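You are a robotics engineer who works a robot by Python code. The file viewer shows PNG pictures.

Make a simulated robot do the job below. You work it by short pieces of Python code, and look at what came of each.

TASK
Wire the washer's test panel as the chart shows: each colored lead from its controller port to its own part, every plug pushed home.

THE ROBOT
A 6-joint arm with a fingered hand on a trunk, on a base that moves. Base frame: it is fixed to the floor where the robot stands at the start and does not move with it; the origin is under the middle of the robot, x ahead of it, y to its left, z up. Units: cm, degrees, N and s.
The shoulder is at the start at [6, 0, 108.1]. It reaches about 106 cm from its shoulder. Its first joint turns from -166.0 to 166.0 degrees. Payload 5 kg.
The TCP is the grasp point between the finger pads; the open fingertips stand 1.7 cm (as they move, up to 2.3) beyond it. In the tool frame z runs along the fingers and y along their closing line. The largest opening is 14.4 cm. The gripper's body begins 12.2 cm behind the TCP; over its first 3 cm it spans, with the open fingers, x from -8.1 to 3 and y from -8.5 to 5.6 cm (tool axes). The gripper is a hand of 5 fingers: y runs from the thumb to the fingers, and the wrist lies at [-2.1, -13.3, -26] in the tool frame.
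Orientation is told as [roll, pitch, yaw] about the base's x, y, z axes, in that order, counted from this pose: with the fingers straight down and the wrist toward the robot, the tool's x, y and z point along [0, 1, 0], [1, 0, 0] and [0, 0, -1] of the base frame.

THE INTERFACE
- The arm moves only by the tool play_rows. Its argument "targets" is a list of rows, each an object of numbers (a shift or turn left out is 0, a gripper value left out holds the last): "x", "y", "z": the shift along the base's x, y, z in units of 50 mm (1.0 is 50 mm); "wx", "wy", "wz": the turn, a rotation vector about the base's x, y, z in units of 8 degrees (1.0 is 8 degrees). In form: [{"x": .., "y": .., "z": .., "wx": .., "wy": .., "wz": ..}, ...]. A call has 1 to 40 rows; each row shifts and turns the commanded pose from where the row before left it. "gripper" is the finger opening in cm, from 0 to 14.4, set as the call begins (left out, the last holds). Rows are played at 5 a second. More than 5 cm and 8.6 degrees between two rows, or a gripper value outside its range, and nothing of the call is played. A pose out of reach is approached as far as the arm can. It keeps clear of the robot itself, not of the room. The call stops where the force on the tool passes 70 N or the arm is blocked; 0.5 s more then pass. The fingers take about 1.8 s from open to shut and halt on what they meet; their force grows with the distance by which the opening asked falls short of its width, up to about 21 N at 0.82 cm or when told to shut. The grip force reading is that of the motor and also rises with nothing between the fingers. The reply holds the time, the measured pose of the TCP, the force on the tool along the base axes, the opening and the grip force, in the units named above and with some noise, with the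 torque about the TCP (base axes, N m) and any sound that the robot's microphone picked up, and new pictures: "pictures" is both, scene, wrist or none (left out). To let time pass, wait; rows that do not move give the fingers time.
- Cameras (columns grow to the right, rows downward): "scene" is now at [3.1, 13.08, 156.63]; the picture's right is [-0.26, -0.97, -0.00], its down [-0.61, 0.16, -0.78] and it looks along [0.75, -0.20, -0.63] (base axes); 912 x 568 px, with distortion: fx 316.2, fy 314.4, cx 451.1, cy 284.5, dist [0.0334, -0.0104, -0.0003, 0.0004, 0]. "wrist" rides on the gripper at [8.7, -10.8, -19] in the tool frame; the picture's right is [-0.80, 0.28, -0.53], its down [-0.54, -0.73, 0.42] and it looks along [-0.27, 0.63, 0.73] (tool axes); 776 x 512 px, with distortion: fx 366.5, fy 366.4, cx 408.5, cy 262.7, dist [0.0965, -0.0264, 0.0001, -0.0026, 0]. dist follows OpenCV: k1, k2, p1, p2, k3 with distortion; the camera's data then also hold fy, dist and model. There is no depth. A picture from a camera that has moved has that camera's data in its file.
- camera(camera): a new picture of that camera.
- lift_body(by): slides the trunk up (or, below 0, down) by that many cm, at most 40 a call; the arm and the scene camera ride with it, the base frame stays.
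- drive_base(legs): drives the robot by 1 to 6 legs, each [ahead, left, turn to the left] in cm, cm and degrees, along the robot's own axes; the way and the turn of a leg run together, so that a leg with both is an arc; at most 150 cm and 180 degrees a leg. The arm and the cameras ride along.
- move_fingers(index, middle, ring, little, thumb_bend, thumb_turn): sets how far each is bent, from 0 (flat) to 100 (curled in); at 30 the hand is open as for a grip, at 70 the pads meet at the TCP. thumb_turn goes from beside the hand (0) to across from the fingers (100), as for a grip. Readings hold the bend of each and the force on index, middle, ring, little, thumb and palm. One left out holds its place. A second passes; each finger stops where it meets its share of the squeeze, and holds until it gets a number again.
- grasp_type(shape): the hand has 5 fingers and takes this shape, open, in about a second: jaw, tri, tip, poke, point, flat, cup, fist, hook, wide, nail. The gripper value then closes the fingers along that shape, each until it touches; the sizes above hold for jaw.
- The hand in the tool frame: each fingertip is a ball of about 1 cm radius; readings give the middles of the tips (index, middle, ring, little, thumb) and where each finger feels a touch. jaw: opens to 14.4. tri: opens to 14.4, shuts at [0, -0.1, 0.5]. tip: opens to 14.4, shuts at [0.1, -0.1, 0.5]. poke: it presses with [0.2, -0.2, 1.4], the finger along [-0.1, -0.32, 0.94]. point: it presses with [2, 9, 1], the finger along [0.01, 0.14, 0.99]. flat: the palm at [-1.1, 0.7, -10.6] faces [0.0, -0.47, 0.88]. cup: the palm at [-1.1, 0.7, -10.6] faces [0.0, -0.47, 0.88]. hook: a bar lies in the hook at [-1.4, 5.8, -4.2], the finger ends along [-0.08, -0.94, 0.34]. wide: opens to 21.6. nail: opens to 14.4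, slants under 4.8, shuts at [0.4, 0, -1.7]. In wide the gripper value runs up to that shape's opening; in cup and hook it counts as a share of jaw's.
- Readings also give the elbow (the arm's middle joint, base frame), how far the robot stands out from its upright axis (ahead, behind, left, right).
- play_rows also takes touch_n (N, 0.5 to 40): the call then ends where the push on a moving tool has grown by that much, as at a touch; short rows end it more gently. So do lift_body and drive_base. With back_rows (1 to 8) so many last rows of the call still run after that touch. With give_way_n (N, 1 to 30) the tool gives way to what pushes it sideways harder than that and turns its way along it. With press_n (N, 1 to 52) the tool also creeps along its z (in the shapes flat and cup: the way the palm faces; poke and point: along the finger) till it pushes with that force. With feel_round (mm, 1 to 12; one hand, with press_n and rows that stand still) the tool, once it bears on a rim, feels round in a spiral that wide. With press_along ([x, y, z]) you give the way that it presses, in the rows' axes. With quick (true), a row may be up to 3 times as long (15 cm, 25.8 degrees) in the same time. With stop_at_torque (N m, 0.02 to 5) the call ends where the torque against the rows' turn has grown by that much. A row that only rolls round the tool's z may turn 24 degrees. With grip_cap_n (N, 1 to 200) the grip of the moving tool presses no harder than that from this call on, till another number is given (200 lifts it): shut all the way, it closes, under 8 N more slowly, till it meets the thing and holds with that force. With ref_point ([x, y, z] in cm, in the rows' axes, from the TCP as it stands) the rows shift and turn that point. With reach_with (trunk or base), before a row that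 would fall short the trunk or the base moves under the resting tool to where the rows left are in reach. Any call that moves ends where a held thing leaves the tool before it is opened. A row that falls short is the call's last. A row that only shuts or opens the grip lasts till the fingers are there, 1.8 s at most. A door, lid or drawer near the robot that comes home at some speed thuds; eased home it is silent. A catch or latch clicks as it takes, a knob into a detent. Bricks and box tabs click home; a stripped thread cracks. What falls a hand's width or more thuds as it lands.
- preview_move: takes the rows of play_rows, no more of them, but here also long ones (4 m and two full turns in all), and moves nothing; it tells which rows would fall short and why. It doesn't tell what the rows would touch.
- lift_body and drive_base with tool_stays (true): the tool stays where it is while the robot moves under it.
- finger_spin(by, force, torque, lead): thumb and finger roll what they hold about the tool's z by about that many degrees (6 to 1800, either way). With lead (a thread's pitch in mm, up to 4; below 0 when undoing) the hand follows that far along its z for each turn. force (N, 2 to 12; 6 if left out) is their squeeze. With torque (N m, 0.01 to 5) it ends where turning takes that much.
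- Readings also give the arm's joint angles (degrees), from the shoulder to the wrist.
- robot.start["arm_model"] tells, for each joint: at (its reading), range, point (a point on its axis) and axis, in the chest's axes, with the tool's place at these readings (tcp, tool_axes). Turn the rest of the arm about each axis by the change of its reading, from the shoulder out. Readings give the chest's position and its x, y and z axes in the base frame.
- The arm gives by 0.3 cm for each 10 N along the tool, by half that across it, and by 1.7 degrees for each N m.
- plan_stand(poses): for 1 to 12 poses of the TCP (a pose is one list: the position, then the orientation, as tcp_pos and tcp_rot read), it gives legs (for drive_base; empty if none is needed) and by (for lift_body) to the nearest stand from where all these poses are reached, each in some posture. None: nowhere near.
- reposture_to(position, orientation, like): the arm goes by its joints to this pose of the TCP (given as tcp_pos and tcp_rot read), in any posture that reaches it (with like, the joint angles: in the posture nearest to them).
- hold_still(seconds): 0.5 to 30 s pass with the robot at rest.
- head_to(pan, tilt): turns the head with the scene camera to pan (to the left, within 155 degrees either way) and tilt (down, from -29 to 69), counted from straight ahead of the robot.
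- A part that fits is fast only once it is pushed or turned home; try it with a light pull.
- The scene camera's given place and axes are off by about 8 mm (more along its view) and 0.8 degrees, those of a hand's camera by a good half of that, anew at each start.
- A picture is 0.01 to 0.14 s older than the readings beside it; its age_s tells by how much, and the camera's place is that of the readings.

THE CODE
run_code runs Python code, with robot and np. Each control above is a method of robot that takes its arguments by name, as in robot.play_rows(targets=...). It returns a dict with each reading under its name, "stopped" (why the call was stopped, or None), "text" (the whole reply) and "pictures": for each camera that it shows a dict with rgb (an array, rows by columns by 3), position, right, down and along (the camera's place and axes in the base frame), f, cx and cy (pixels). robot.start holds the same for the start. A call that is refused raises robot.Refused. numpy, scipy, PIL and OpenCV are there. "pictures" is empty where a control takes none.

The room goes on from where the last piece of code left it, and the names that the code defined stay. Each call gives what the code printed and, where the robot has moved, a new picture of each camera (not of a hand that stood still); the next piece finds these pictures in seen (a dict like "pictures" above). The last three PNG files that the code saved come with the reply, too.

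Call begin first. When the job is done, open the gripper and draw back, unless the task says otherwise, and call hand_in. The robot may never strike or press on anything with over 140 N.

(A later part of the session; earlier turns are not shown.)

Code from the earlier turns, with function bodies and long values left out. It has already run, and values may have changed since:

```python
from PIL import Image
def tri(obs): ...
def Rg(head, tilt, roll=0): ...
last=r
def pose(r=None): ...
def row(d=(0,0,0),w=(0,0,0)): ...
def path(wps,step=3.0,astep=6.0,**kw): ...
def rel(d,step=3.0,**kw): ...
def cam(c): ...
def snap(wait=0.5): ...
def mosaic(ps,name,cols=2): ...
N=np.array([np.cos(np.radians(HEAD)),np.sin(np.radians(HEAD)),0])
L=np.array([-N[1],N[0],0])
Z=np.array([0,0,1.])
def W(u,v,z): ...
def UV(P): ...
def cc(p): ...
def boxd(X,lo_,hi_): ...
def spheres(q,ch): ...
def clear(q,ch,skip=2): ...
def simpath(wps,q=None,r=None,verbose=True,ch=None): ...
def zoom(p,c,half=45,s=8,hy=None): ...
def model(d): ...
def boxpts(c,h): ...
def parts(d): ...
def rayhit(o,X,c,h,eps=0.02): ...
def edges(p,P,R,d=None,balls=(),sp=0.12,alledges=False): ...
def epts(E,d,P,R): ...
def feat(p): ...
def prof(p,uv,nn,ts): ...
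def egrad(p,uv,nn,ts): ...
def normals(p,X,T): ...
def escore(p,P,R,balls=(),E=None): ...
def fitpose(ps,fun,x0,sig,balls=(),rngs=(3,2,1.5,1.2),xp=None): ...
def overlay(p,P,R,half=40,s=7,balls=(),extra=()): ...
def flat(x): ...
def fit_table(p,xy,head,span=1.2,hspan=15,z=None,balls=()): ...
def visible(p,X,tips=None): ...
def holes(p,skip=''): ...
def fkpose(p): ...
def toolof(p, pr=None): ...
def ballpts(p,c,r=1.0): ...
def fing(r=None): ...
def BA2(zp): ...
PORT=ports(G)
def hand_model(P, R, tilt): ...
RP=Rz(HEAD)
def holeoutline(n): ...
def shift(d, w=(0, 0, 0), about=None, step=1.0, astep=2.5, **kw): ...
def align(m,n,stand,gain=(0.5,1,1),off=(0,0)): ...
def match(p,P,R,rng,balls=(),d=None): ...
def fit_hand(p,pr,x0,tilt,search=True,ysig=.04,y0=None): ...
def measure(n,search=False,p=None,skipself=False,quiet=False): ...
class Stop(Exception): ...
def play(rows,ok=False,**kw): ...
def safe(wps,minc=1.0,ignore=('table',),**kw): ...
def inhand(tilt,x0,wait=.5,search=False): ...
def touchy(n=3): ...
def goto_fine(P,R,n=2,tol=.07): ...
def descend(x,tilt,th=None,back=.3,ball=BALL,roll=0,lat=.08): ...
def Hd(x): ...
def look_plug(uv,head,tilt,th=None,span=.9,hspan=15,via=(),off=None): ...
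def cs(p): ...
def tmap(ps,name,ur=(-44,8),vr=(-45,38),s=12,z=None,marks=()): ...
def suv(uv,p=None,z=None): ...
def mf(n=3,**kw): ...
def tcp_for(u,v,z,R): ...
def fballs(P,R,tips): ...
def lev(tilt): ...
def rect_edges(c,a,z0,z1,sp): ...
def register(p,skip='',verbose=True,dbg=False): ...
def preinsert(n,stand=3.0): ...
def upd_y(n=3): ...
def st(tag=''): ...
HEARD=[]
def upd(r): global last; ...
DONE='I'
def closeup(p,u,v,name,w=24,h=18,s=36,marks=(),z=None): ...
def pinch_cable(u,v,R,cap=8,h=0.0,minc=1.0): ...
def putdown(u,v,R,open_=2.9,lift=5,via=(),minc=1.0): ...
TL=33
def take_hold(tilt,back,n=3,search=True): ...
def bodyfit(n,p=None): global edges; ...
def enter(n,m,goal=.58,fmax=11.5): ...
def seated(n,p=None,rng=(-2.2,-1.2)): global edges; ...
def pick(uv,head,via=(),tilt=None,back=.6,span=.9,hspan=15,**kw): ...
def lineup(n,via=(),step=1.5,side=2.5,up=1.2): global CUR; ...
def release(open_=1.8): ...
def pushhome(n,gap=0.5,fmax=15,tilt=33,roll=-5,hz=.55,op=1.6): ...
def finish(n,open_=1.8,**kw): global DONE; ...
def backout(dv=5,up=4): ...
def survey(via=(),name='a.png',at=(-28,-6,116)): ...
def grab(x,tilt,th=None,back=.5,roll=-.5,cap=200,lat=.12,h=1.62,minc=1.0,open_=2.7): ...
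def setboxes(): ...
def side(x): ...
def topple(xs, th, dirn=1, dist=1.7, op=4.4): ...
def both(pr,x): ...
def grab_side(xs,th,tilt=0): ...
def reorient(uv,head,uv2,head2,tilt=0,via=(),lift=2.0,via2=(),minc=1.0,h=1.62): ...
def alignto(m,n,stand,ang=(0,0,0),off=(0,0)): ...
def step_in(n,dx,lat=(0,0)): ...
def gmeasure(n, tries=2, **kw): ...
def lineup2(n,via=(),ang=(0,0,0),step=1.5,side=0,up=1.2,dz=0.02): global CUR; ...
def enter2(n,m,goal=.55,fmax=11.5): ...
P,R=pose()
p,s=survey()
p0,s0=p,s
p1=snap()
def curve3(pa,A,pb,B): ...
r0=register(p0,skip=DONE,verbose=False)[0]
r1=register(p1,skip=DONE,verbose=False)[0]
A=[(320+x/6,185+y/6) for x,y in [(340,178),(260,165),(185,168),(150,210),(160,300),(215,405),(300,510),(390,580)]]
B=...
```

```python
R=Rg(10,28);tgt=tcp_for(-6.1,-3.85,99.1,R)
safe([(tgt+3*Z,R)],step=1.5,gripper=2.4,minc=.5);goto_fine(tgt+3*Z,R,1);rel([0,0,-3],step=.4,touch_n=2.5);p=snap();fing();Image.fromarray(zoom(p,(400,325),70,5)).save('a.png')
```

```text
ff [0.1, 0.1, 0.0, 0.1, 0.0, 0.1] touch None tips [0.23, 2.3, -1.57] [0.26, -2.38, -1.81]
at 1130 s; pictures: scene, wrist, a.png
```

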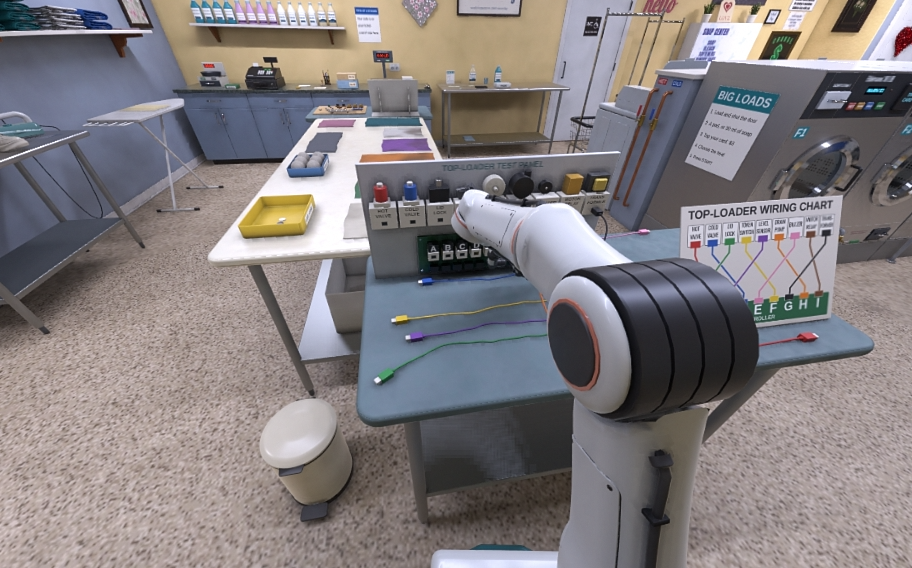

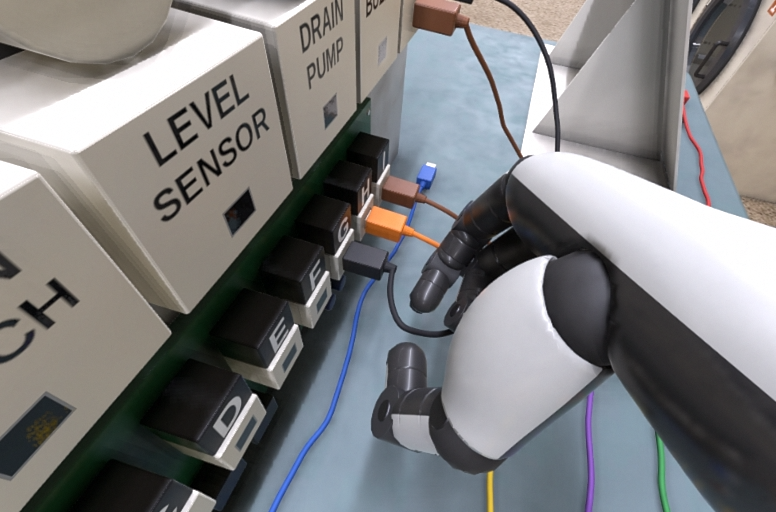

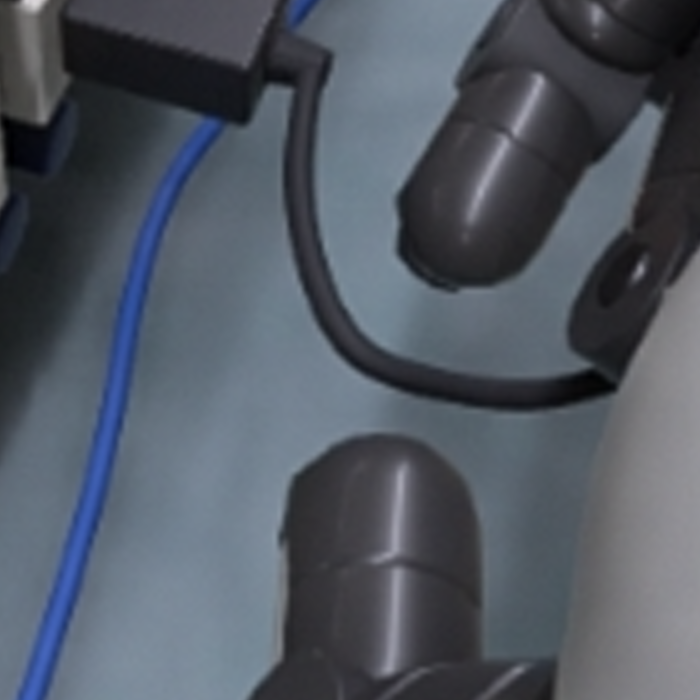

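```python
rel([0,0,-.25],step=.25);play([row()]*9,gripper=0,grip_cap_n=4);fing();pa=snap()
wps=[(tcp_for(u,v,z,R),R) for u,v,z in [(-7.3,-5,98.8),(-8.1,-6.5,98.7),(-8.4,-8.0,98.6),(-8.3,-9.0,98.5)]]
r=path(wps,step=.4,touch_n=3);print(r['stopped'],mf());fing();pb=snap()
mosaic([zoom(pa,(400,315),70,4),zoom(pb,(400,315),70,4)],'a.png')
```

```text
ff [0.1, 0.0, 0.0, 0.1, 0.0, 0.0] touch None tips [0.54, 0.68, -1.44] [0.26, -1.29, -1.73]
None [-0.72 -0.38  0.07]
   ff [0.0, 0.0, 0.0, 0.0, 0.0, 0.1] touch None tips [0.49, 0.54, -1.55] [0.26, -1.29, -1.73]
at 1139 s; pictures: scene, wrist, a.png
```

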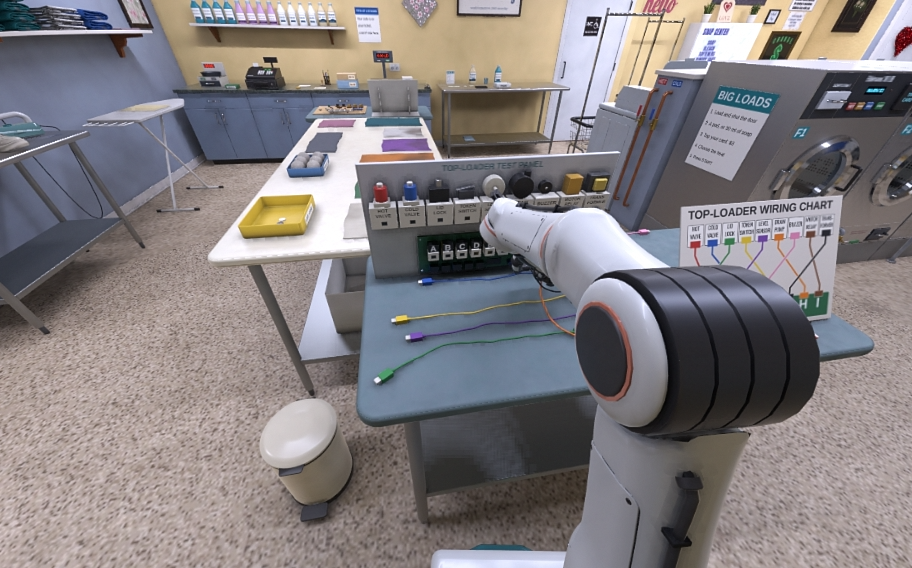

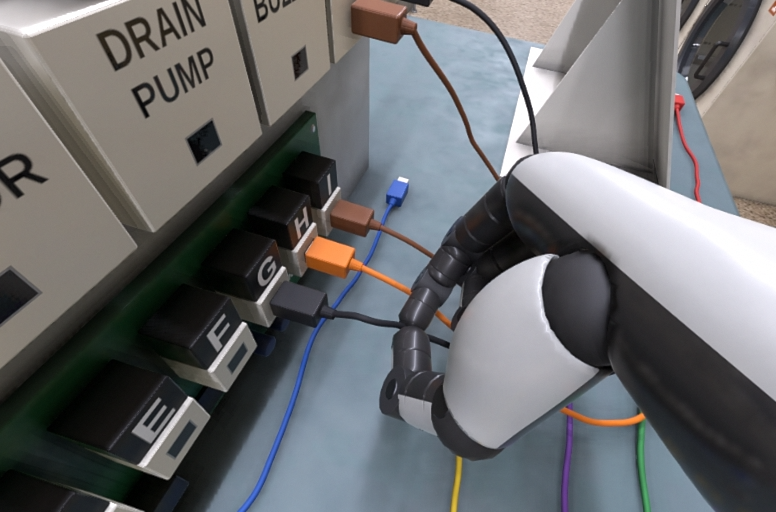

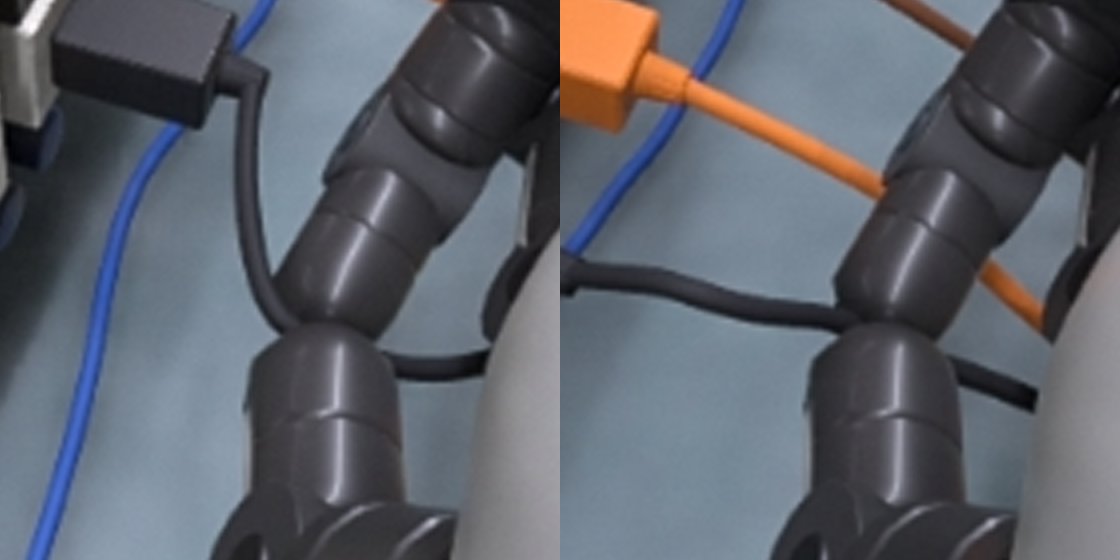

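```python
play([row()]*5,gripper=2.4,grip_cap_n=200);rel([0,0,3],step=.6);safe([(W(-10,0,106),Rg(10,33))],step=2);p=snap()
```

```text
at 1144 s; pictures: scene, wrist
```

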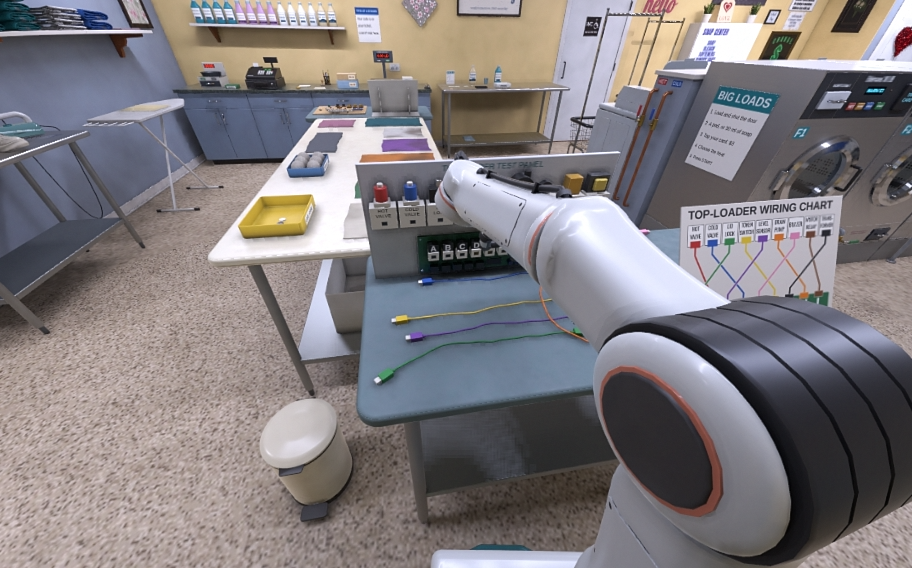

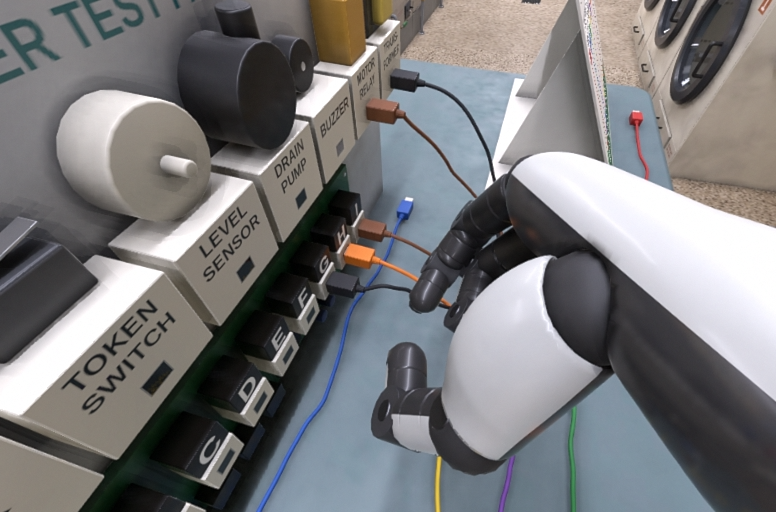

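```python
x=pick((-15,26.3),102,via=[(W(-20,12,108),Rg(60,28))],back=.7,roll=-2.5,h=1.66)
```

```text
plug [-15.45  26.06  90.65] head 103.9 e 0.16
 down err [-0.03 -0.11  0.68] F [0.9 0.3 2. ] [None, None, None, None, [-0.69, -5.88, -1.6]]
Traceback (most recent call last):
  File "code133", line 1, in <module>
    x=pick((-15,26.3),102,via=[(W(-20,12,108),Rg(60,28))],back=.7,roll=-2.5,h=1.66)
  File "code75", line 6, in pick
    grab(x,tilt,back=back,**kw);rel([0,0,2],step=.4);ims.append(cv2.resize(take_hold(tilt,back),(432,432)));mosaic(ims,'a.png');return x
    ~~~~^^^^^^^^^^^^^^^^^^^^^^^
  File "code82", line 13, in grab
    if d[2]>.35: raise Stop('fingers too high')
                 ^^^^^^^^^^^^^^^^^^^^^^^^^^^^^^
Stop: fingers too high
at 1155 s; pictures: scene, wrist, a.png
```

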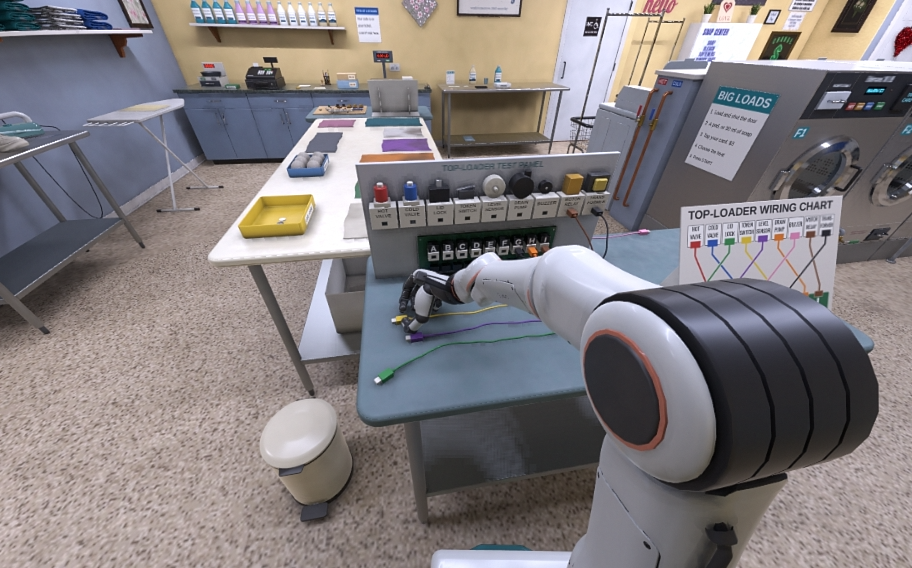

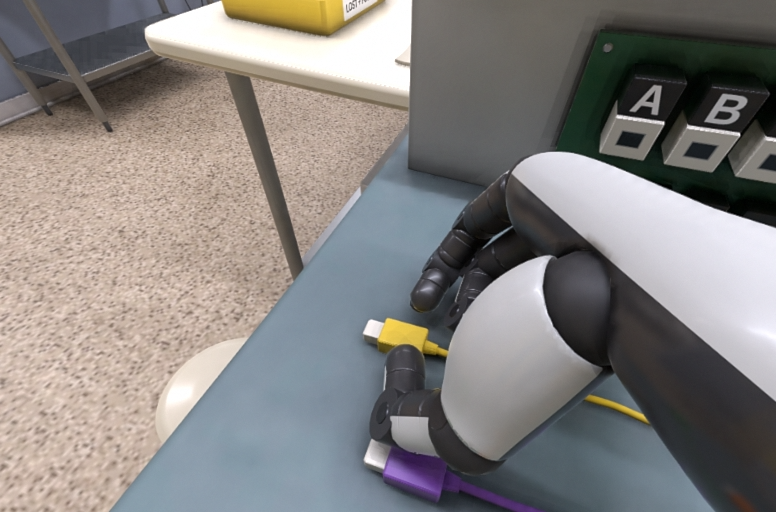

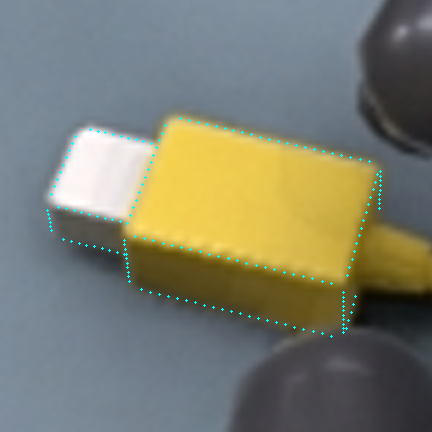

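```python
rel([0,0,.15],step=.15);rel(.6*N+.5*L,step=.3);rel(.7*N-.45*Z,step=.2,touch_n=2.5);rel(.5*N-.3*Z,step=.2,touch_n=2.5);print(mf(),last.get('touch'));rel(1.2*N,step=.3,touch_n=2.5);rel(-.4*N,step=.4);rel([0,0,3],step=.6)
p=snap();closeup(p,-16,25,'b.png',w=20,h=14,s=36)
```

```text
[ 0.   -0.1   0.09] None
at 1164 s; pictures: scene, wrist, b.png
```

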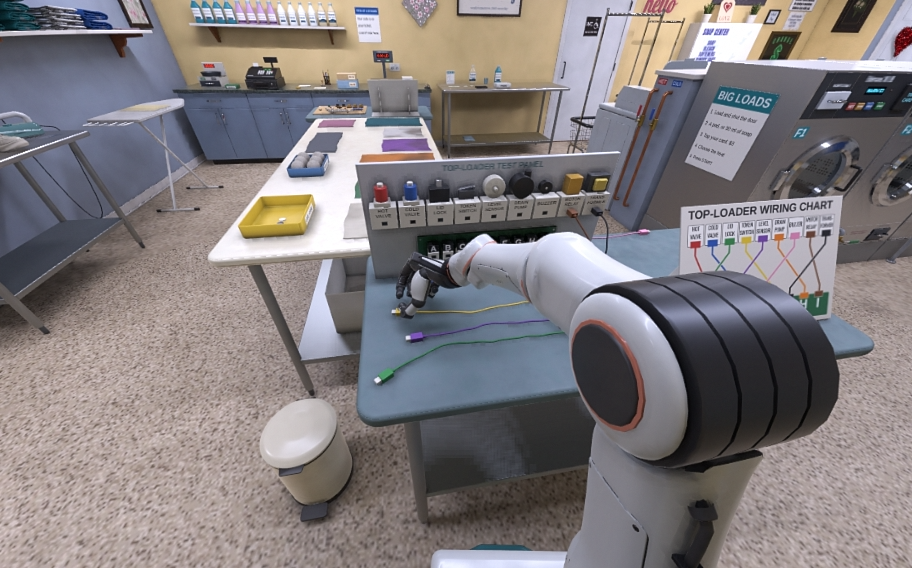

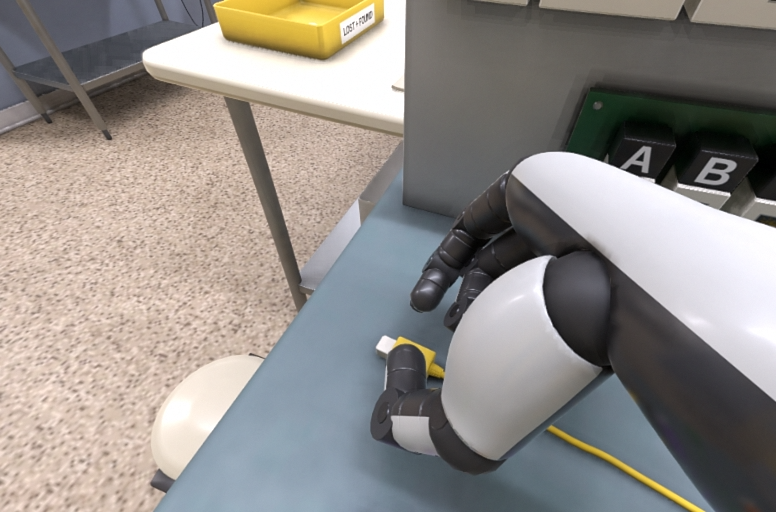

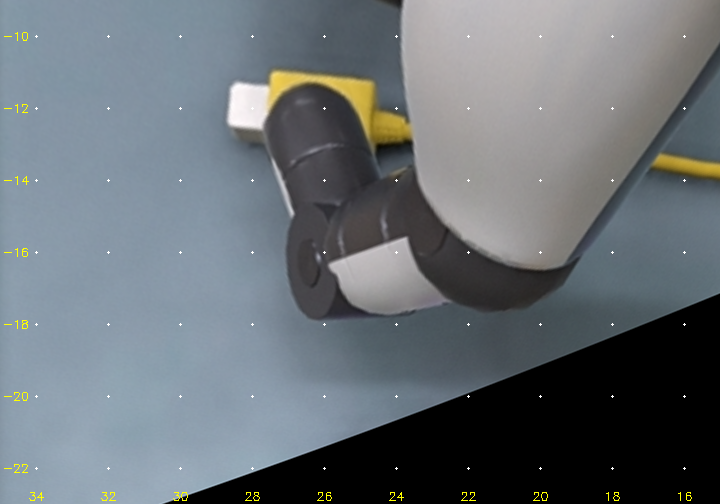

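```python
x=pick((-12.7,26.0),96,back=.7,roll=-2.5,h=1.66)
```

```text
plug [-12.57  26.02  90.65] head 94.3 e 0.16
 down err [ 0.07 -0.06 -0.02] F [-0.  -0.  -0.2] None
 grip 20.6 1.18 [[0.21, 0.75, -1.29], [0.07, -0.96, -1.3]] F [0.12, 0.04, -0.22]
 hold: contact [-0.61  0.12  1.22] plug [-0.04  0.12  0.81 -0.6  -1.25  1.69] e 0.13 gf 20.8
at 1178 s; pictures: scene, wrist, a.png
```

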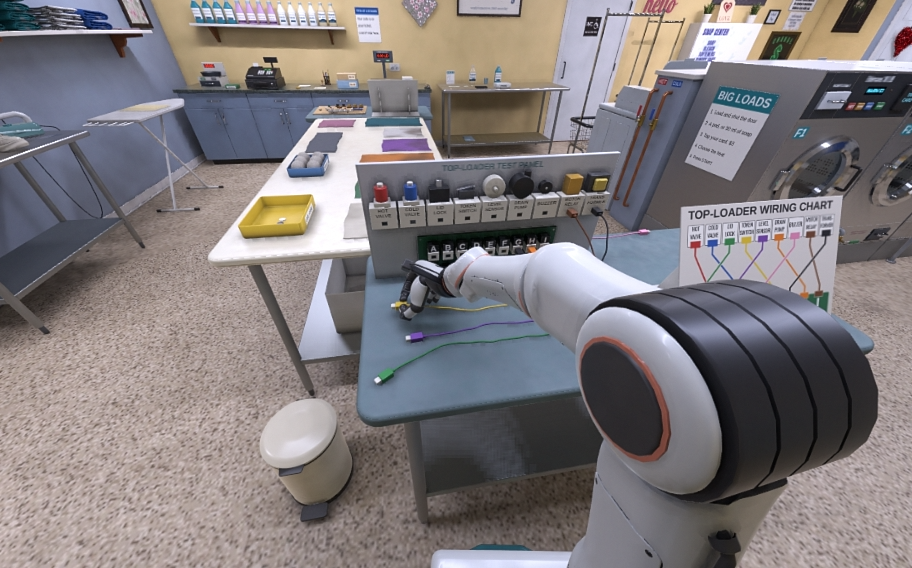

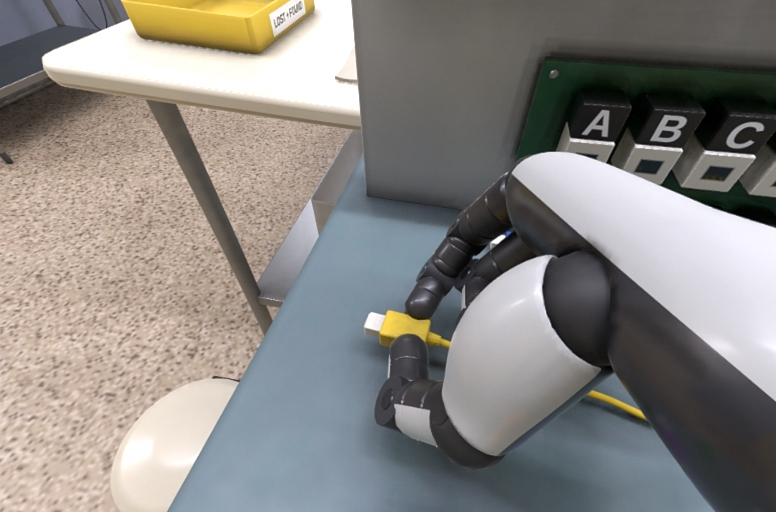

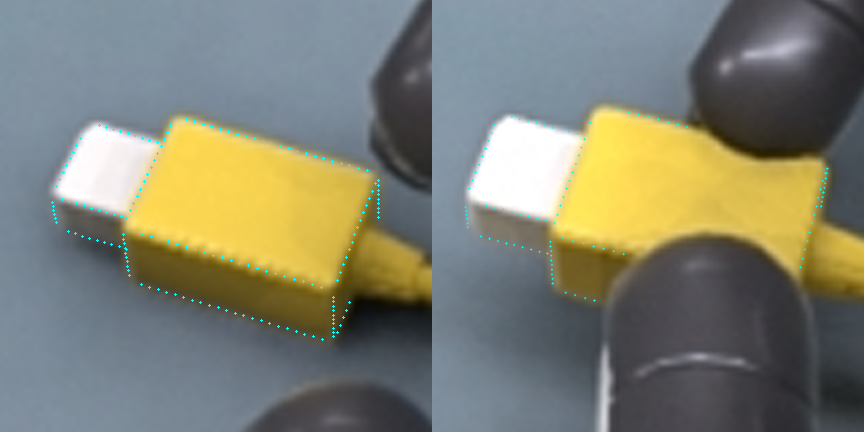

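```python
m,ims=lineup2('F',via=[(W(-16,26,98),Rg(85,TL)),(W(-27,18,101),Rg(45,TL)),(W(-27,4,103),Rg(10,TL)),(W(-14,-2,102),Rg(10,TL,-3))],ang=(-3,-1,0),side=1);mosaic(ims,'a.png',2)
```

```text
clear {'plugG': (1.2, 'h5')}
  meas F tip [-1.91 -0.09 -0.27] rpy [-0.2  0.8  0.3] hand [-0.02  0.08  0.68 -0.22 -0.27  1.89] e 0.15  gf 21.1 F [0. 0. 0.]
  meas F tip [-0.9   0.08  0.04] rpy [-2.7 -1.1  0. ] hand [-0.02  0.08  0.68 -0.56 -0.48  2.04] e 0.17  gf 21.2 F [ 0.1  0.  -0.1]
  meas F tip [-0.39 -0.08  0.02] rpy [-2.4 -0.8 -0.1] hand [-0.03  0.1   0.69 -0.39 -0.18  1.8 ] e 0.20  gf 20.8 F [ 0.1  0.4 -0.2]
  meas F tip [-0.48 -0.    0.01] rpy [-2.4 -0.8 -0.1] hand [-0.03  0.1   0.69 -0.48 -0.11  1.81] e 0.18  gf 21.0 F [ 0.  -0.1  0. ]
 contact [-0.64  0.1   1.09] [(0.5, 'plugG', 'h5'), (2.2, 'low', 'h2')]
   ff [19.2, 0.0, 0.0, 0.0, 19.1, 0.0] touch [[0.13, 0.82, -1.19], None, None, None, [0.07, -1.03, -1.36]] tips [0.42, 1.5, -1.61] [0.28, -1.72, -1.81]
at 1196 s; pictures: scene, wrist, a.png
```

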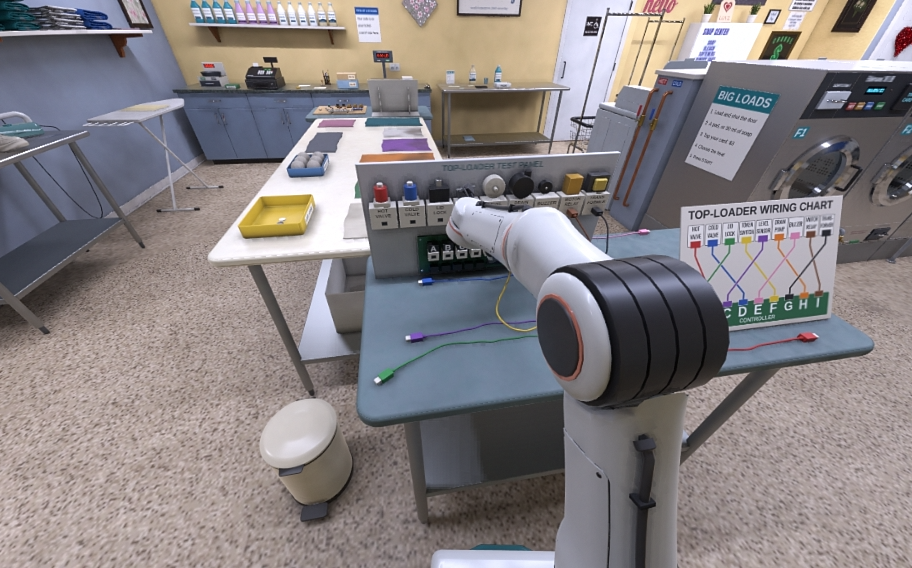

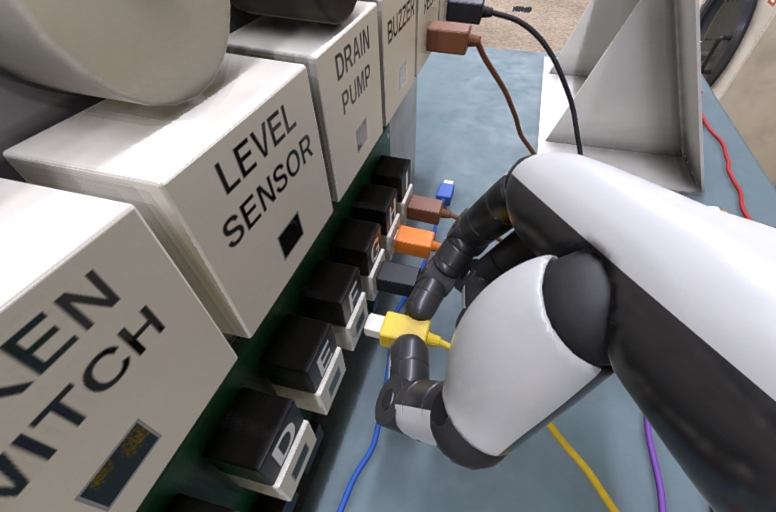

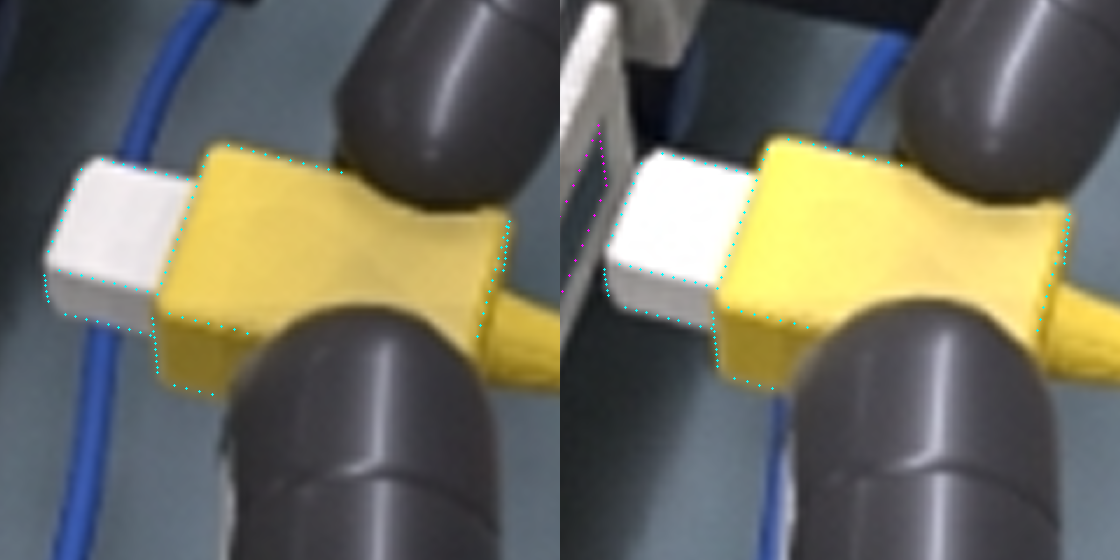

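```python
ok,d,im=enter2('F',m);print(ok,d);fing()
if ok:
    ims=finish('F');mosaic(ims,'a.png',3);print(DONE,HEARD[-1:]);setboxes()
else: mosaic([im],'a.png',1)
```

```text
in [-0.05  0.01  0.16] [-3. -1. -1.] F [-3.8  1.9  1.4] hand [-0.02  0.1   0.65 -0.62 -0.38  1.77] 24.5 20.3
  in [-0.01  0.04  0.18] [-3. -1. -1.] F [-4.3  0.9  2.2] hand [-0.02  0.1   0.66 -0.45 -0.57  1.92] 24.8 19.9
  in [-0.    0.07  0.18] [-3. -1. -0.] F [-8.1  0.7  2.1] hand [-0.04  0.1   0.66 -0.21 -0.53  2.35] 26.3 20.0
False [-0.    0.07  0.18]
   ff [26.3, 0.0, 0.0, 0.0, 20.0, 0.0] touch [[0.19, 1.29, -1.07], None, None, None, [0.08, -0.96, -1.33]] tips [0.42, 1.5, -1.61] [0.28, -1.72, -1.81]
at 1201 s; pictures: scene, wrist, a.png
```

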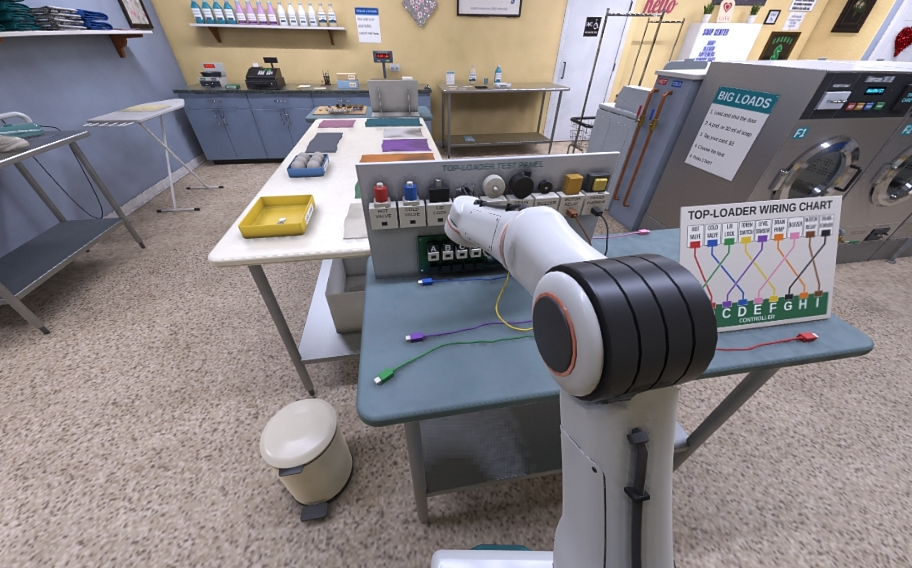

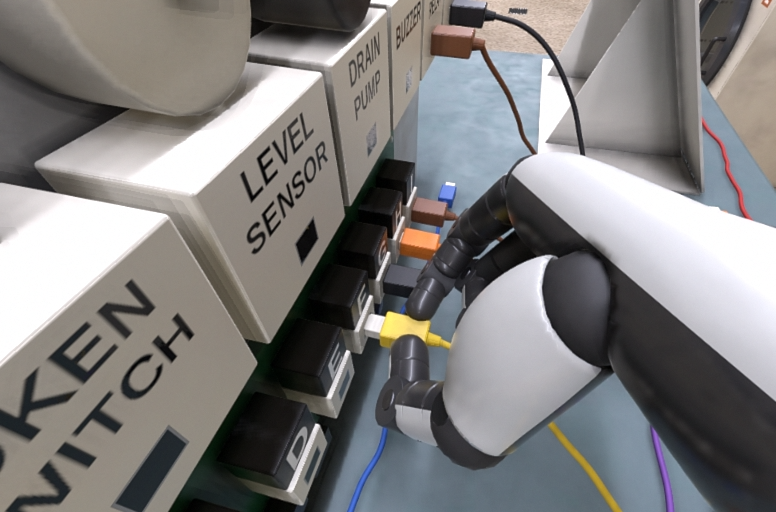

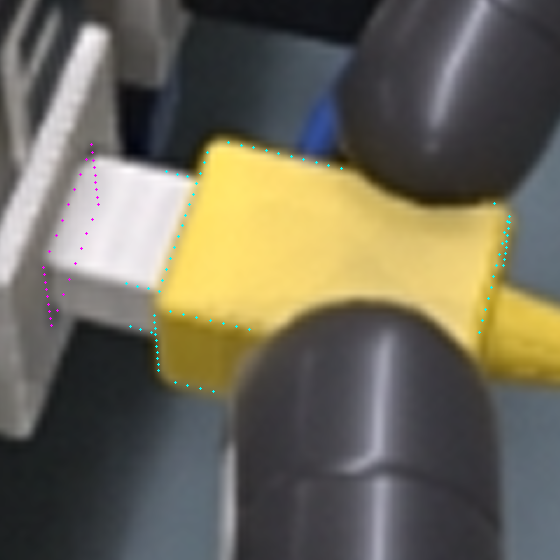

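```python
def avgtouch(n=10):
    T=[];Ff=[];tp=[]
    for i in range(n):
        r=play([row()]);T.append([r['touch'][0],r['touch'][4]]);Ff.append([r['finger forces'][0],r['finger forces'][4]]);tp.append([r['fingertips'][0],r['fingertips'][4]])
    return np.mean(T,0),np.mean(Ff,0),np.mean(tp,0)
T1,F1,t1=avgtouch();rel(-N*.8,step=.2);T0,F0,t0=avgtouch()
print(T1,F1,t1,T0,F0,t0,sep='\n')
ex=F1[0]-F1[1]*F0[0]/F0[1];c=(T1[0]*F1[0]-T0[0]*(F1[0]-ex))/ex;print('extra',ex,'at',c,'lev',lev(33)@c,'ball lev',lev(33)@t0[0])
m=gmeasure('F');Image.fromarray(zoom(m['p'],(430,285),50,8)).save('a.png')
```

```text
[[ 0.22  1.25 -1.11]
 [ 0.01 -1.   -1.29]]
[26.07 20.02]
[[ 0.42  1.5  -1.61]
 [ 0.28 -1.72 -1.81]]
[[ 0.11  0.81 -1.21]
 [ 0.1  -1.01 -1.31]]
[18.88 18.92]
[[ 0.42  1.5  -1.61]
 [ 0.28 -1.72 -1.81]]
extra 6.092325581395347 at [ 0.58  2.69 -0.78] lev [ 0.07 -2.69  0.97] ball lev [-0.52 -1.5   1.58]
  meas F tip [-0.5   0.12  0.04] rpy [-2.8 -0.8  0.3] hand [-0.03  0.1   0.66 -0.6  -0.12  2.41] e 0.19  gf 20.6 F [0.4 0.  0. ]
at 1209 s; pictures: scene, wrist, a.png
```

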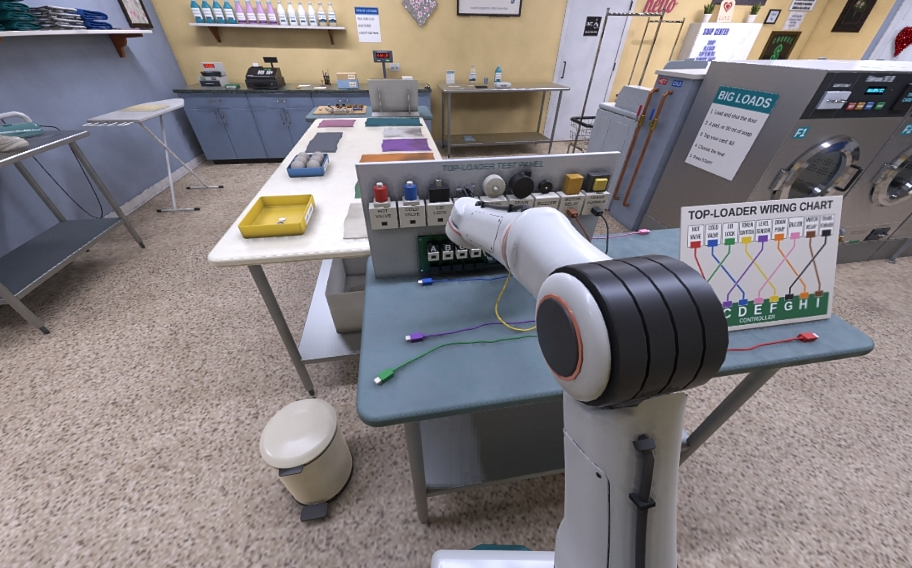

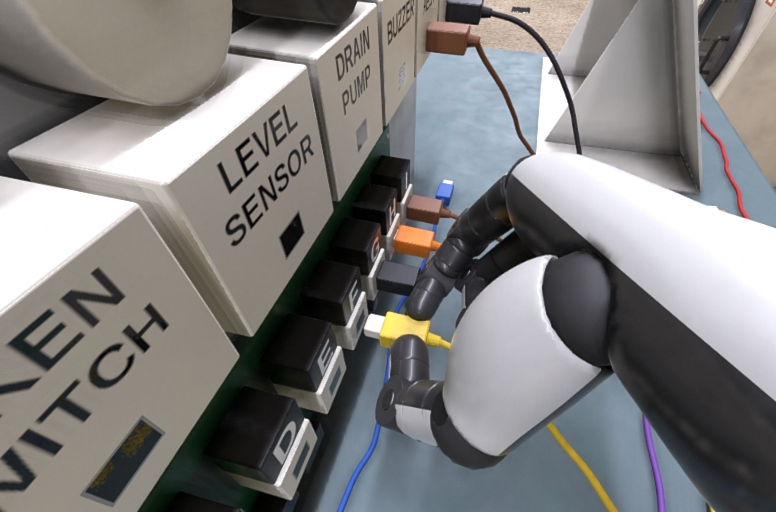

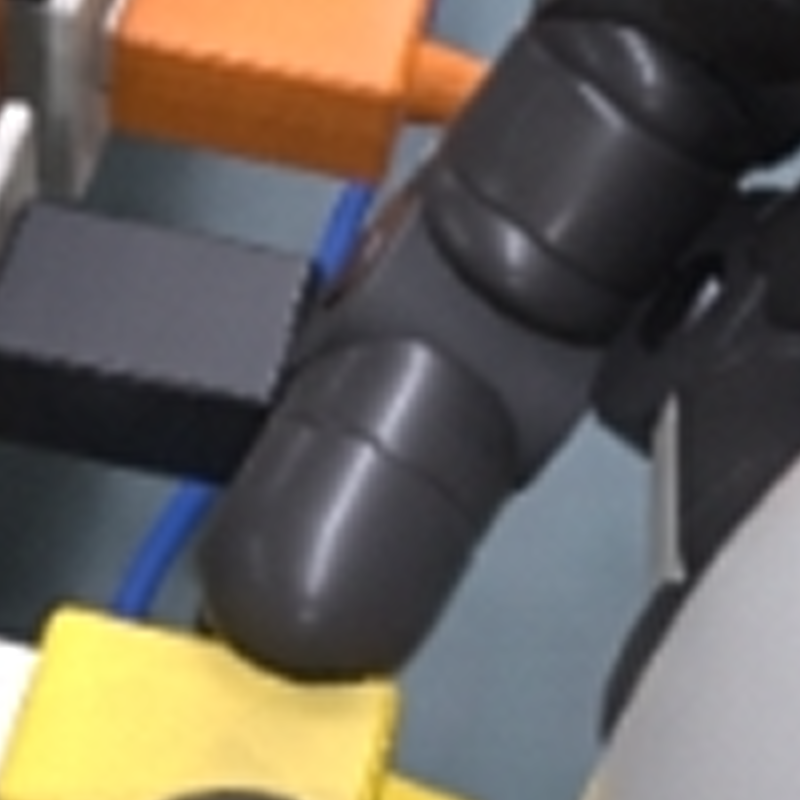

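```python
def centre(n,m,dz=0.0,k=3):
    for k in range(k):
        d=(np.array([0,0,dz])-m['err'])*.85;d[0]=0
        if np.abs(d).max()<.04: break
        shift(RP@d);m=gmeasure(n)
    return m
alignto(m,'F',.4,(-5,2.5,0));m=gmeasure('F');m=centre('F',m,0)
ok,d,im=enter2('F',m);print(ok,d);fing()
if ok:
    ims=finish('F');mosaic(ims,'a.png',3);print(DONE,HEARD[-1:]);setboxes()
else: mosaic([im],'a.png',1)
```

```text
meas F tip [-0.42  0.   -0.04] rpy [-5.1  2.4 -0.4] hand [-0.03  0.1   0.66 -0.69 -0.22  2.28] e 0.17  gf 20.7 F [ 0.2  0.3 -0.1]
  in [ 0.06 -0.05 -0.04] [-5.  3. -0.] F [-0.7  0.1  0.2] hand [-0.03  0.1   0.64 -0.83 -0.01  2.37] 19.7 18.9
  in [ 0.09 -0.07 -0.06] [-5.  3. -0.] F [-3.   1.4  1.5] hand [-0.03  0.1   0.64 -0.85 -0.07  2.4 ] 22.5 19.7
  in [ 0.15 -0.04 -0.04] [-5.  3. -0.] F [-4.4  0.8  1.2] hand [-0.04  0.1   0.64 -0.69  0.13  2.48] 23.0 19.3
  in [ 0.18 -0.01 -0.01] [-5.  3. -0.] F [-6.9 -0.1  1.5] hand [-0.08  0.1   0.63 -0.75  0.16  2.7 ] 23.0 19.3
  in [ 0.19 -0.06 -0.04] [-5.  3. -0.] F [-8.4  0.3  1.1] hand [-0.1   0.1   0.63 -0.69  0.52  2.81] 22.6 19.6
  in [ 0.27 -0.02  0.02] [-4.  5.  1.] F [-11.    0.3   1.2] hand [-0.18  0.1   0.61 -0.37  1.89  3.84] 20.8 20.9
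  in [0.31 0.02 0.06] [-4.  6.  1.] F [-12.1  -0.4   1.3] hand [-0.26  0.1   0.63  0.33  3.33  4.  ] 20.3 20.7
False [0.31 0.02 0.06]
   ff [20.3, 0.0, 0.0, 0.0, 20.7, 0.0] touch [[0.07, 0.8, -1.18], None, None, None, [-0.05, -0.97, -1.23]] tips [0.42, 1.5, -1.61] [0.17, -1.77, -1.8]
at 1222 s; pictures: scene, wrist, a.png
```

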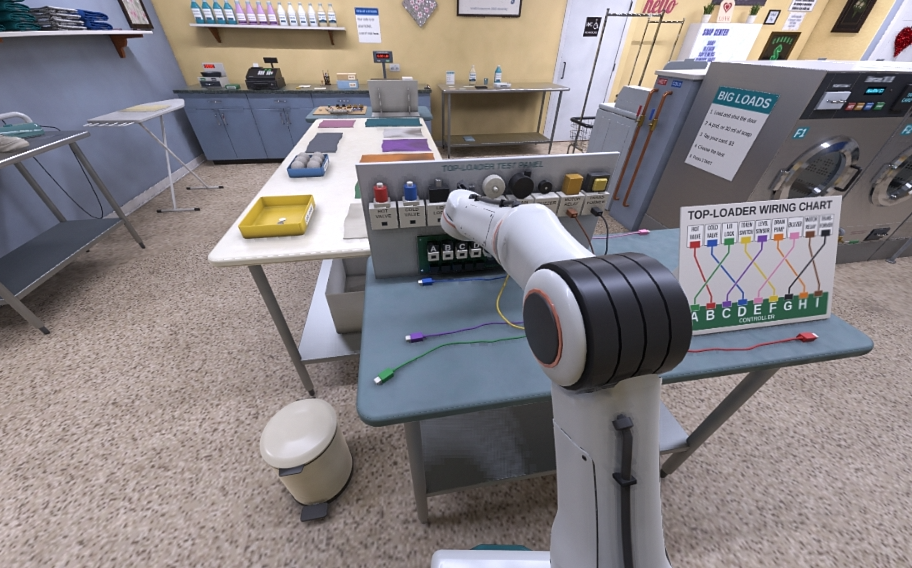

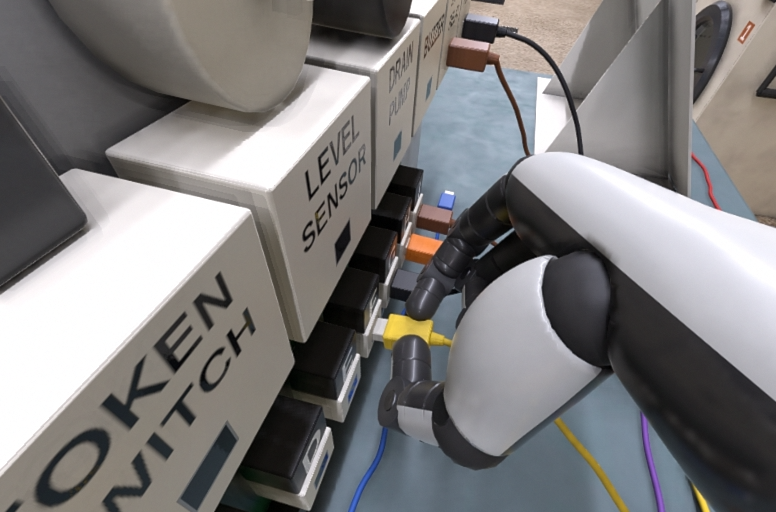

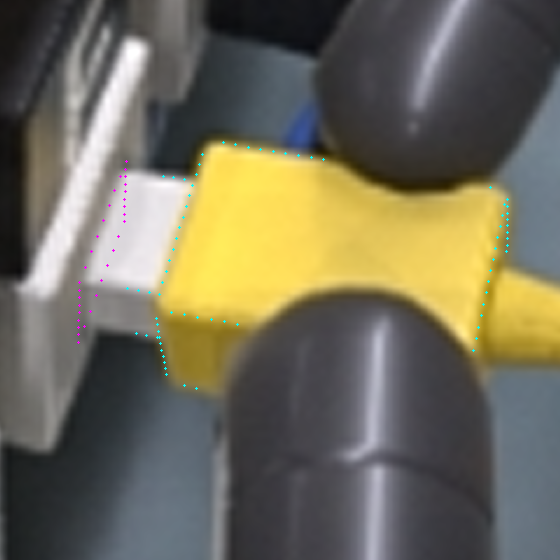

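```python
def untwist(n,dr,dp,dy=0,dx=0.):
    shift(N*dx,w=RP@np.array([dr,dp,dy],float),about=PORT[n]+.2*N,astep=.8);return step_in(n,0.)
for i in range(3):
    d,F,im=untwist('F',1.3,-1.0)
    if d[0]>.55: break
fing();mosaic([im],'a.png',1)
```

```text
in [0.43 0.02 0.06] [-2.  5.  0.] F [-8.7  0.7  2. ] hand [-0.21  0.1   0.64  1.1   2.94  2.82] 21.5 20.8
  in [ 0.44 -0.01  0.04] [-1.  5.  0.] F [-9.   2.1  3.2] hand [-0.22  0.1   0.6   0.58  4.09  2.7 ] 23.0 21.0
  in [ 0.46 -0.04  0.01] [-1.  4.  1.] F [-6.1  3.3  3. ] hand [-0.21  0.1   0.55 -0.12  4.2   3.48] 23.6 22.1
   ff [23.6, 0.0, 0.0, 0.0, 22.1, 0.1] touch [[0.15, 1.19, -1.08], None, None, None, [-0.08, -1.01, -1.33]] tips [0.42, 1.5, -1.61] [0.27, -1.83, -1.82]
at 1230 s; pictures: scene, wrist, a.png
```

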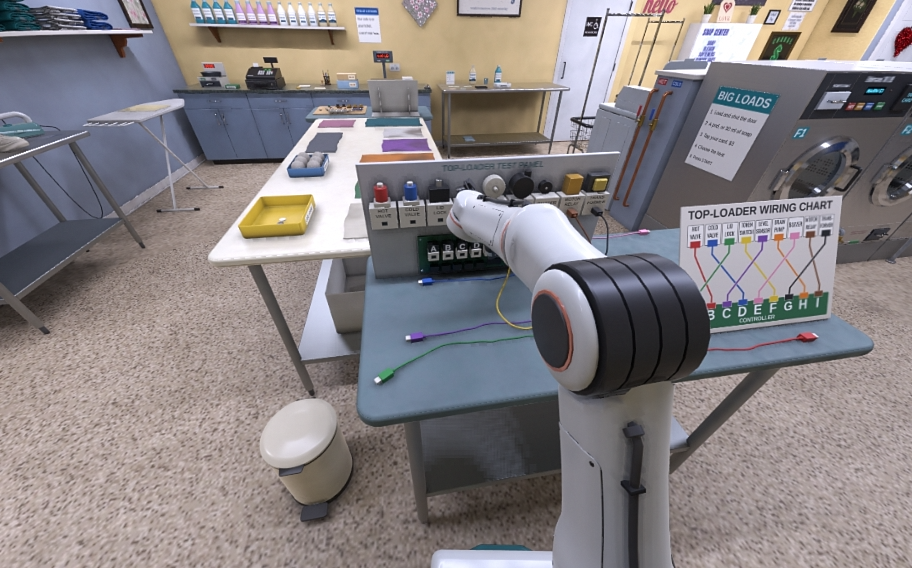

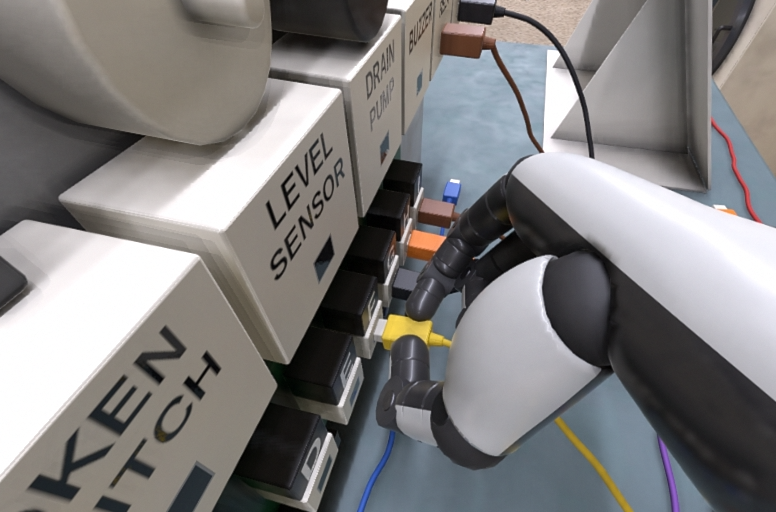

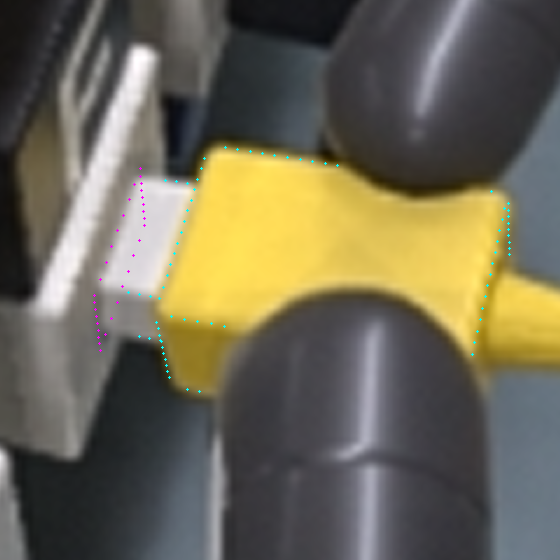

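```python
for i in range(4):
    d,F,im=step_in('F',.14,(np.clip(F[1]*.012,-.03,.03),np.clip(F[2]*.008,-.03,.03)))
    if d[0]>.55 or F[0]<-11.5: break
if d[0]>.47:
    ims=finish('F');mosaic(ims,'a.png',3);print(DONE,HEARD[-1:]);setboxes()
```

```text
in [ 0.48 -0.01  0.05] [-1.  4.  1.] F [-12.1   1.4   3.8] hand [-0.22  0.11  0.56 -0.31  3.96  3.68] 23.6 21.2
 released F [0.3 0.9 2.2] [2.4, 0.0, 0.1, 0.0, 0.2, 0.0] 1.7
 port F gap 0.61 [ 0.05  0.01 -0.7   1.72 -1.81] e 0.26
  start F [-0.  -0.2 -0.1] touch 0.07; 0.28:-4 0.29:-7 0.35:-8 0.39:-10 0.43:-12 0.44:-13 0.44:-15 end F [-14.8   0.4  -1.8] M [-0.06 -0.18  0.03] 4.6 10.2
 port F gap 0.41 [-0.05  0.1  -0.28  1.1   1.62] e 0.24
I8HG9F [(1105.3, ['heard: snap'])]
at 1265 s; pictures: scene, wrist, a.png
```

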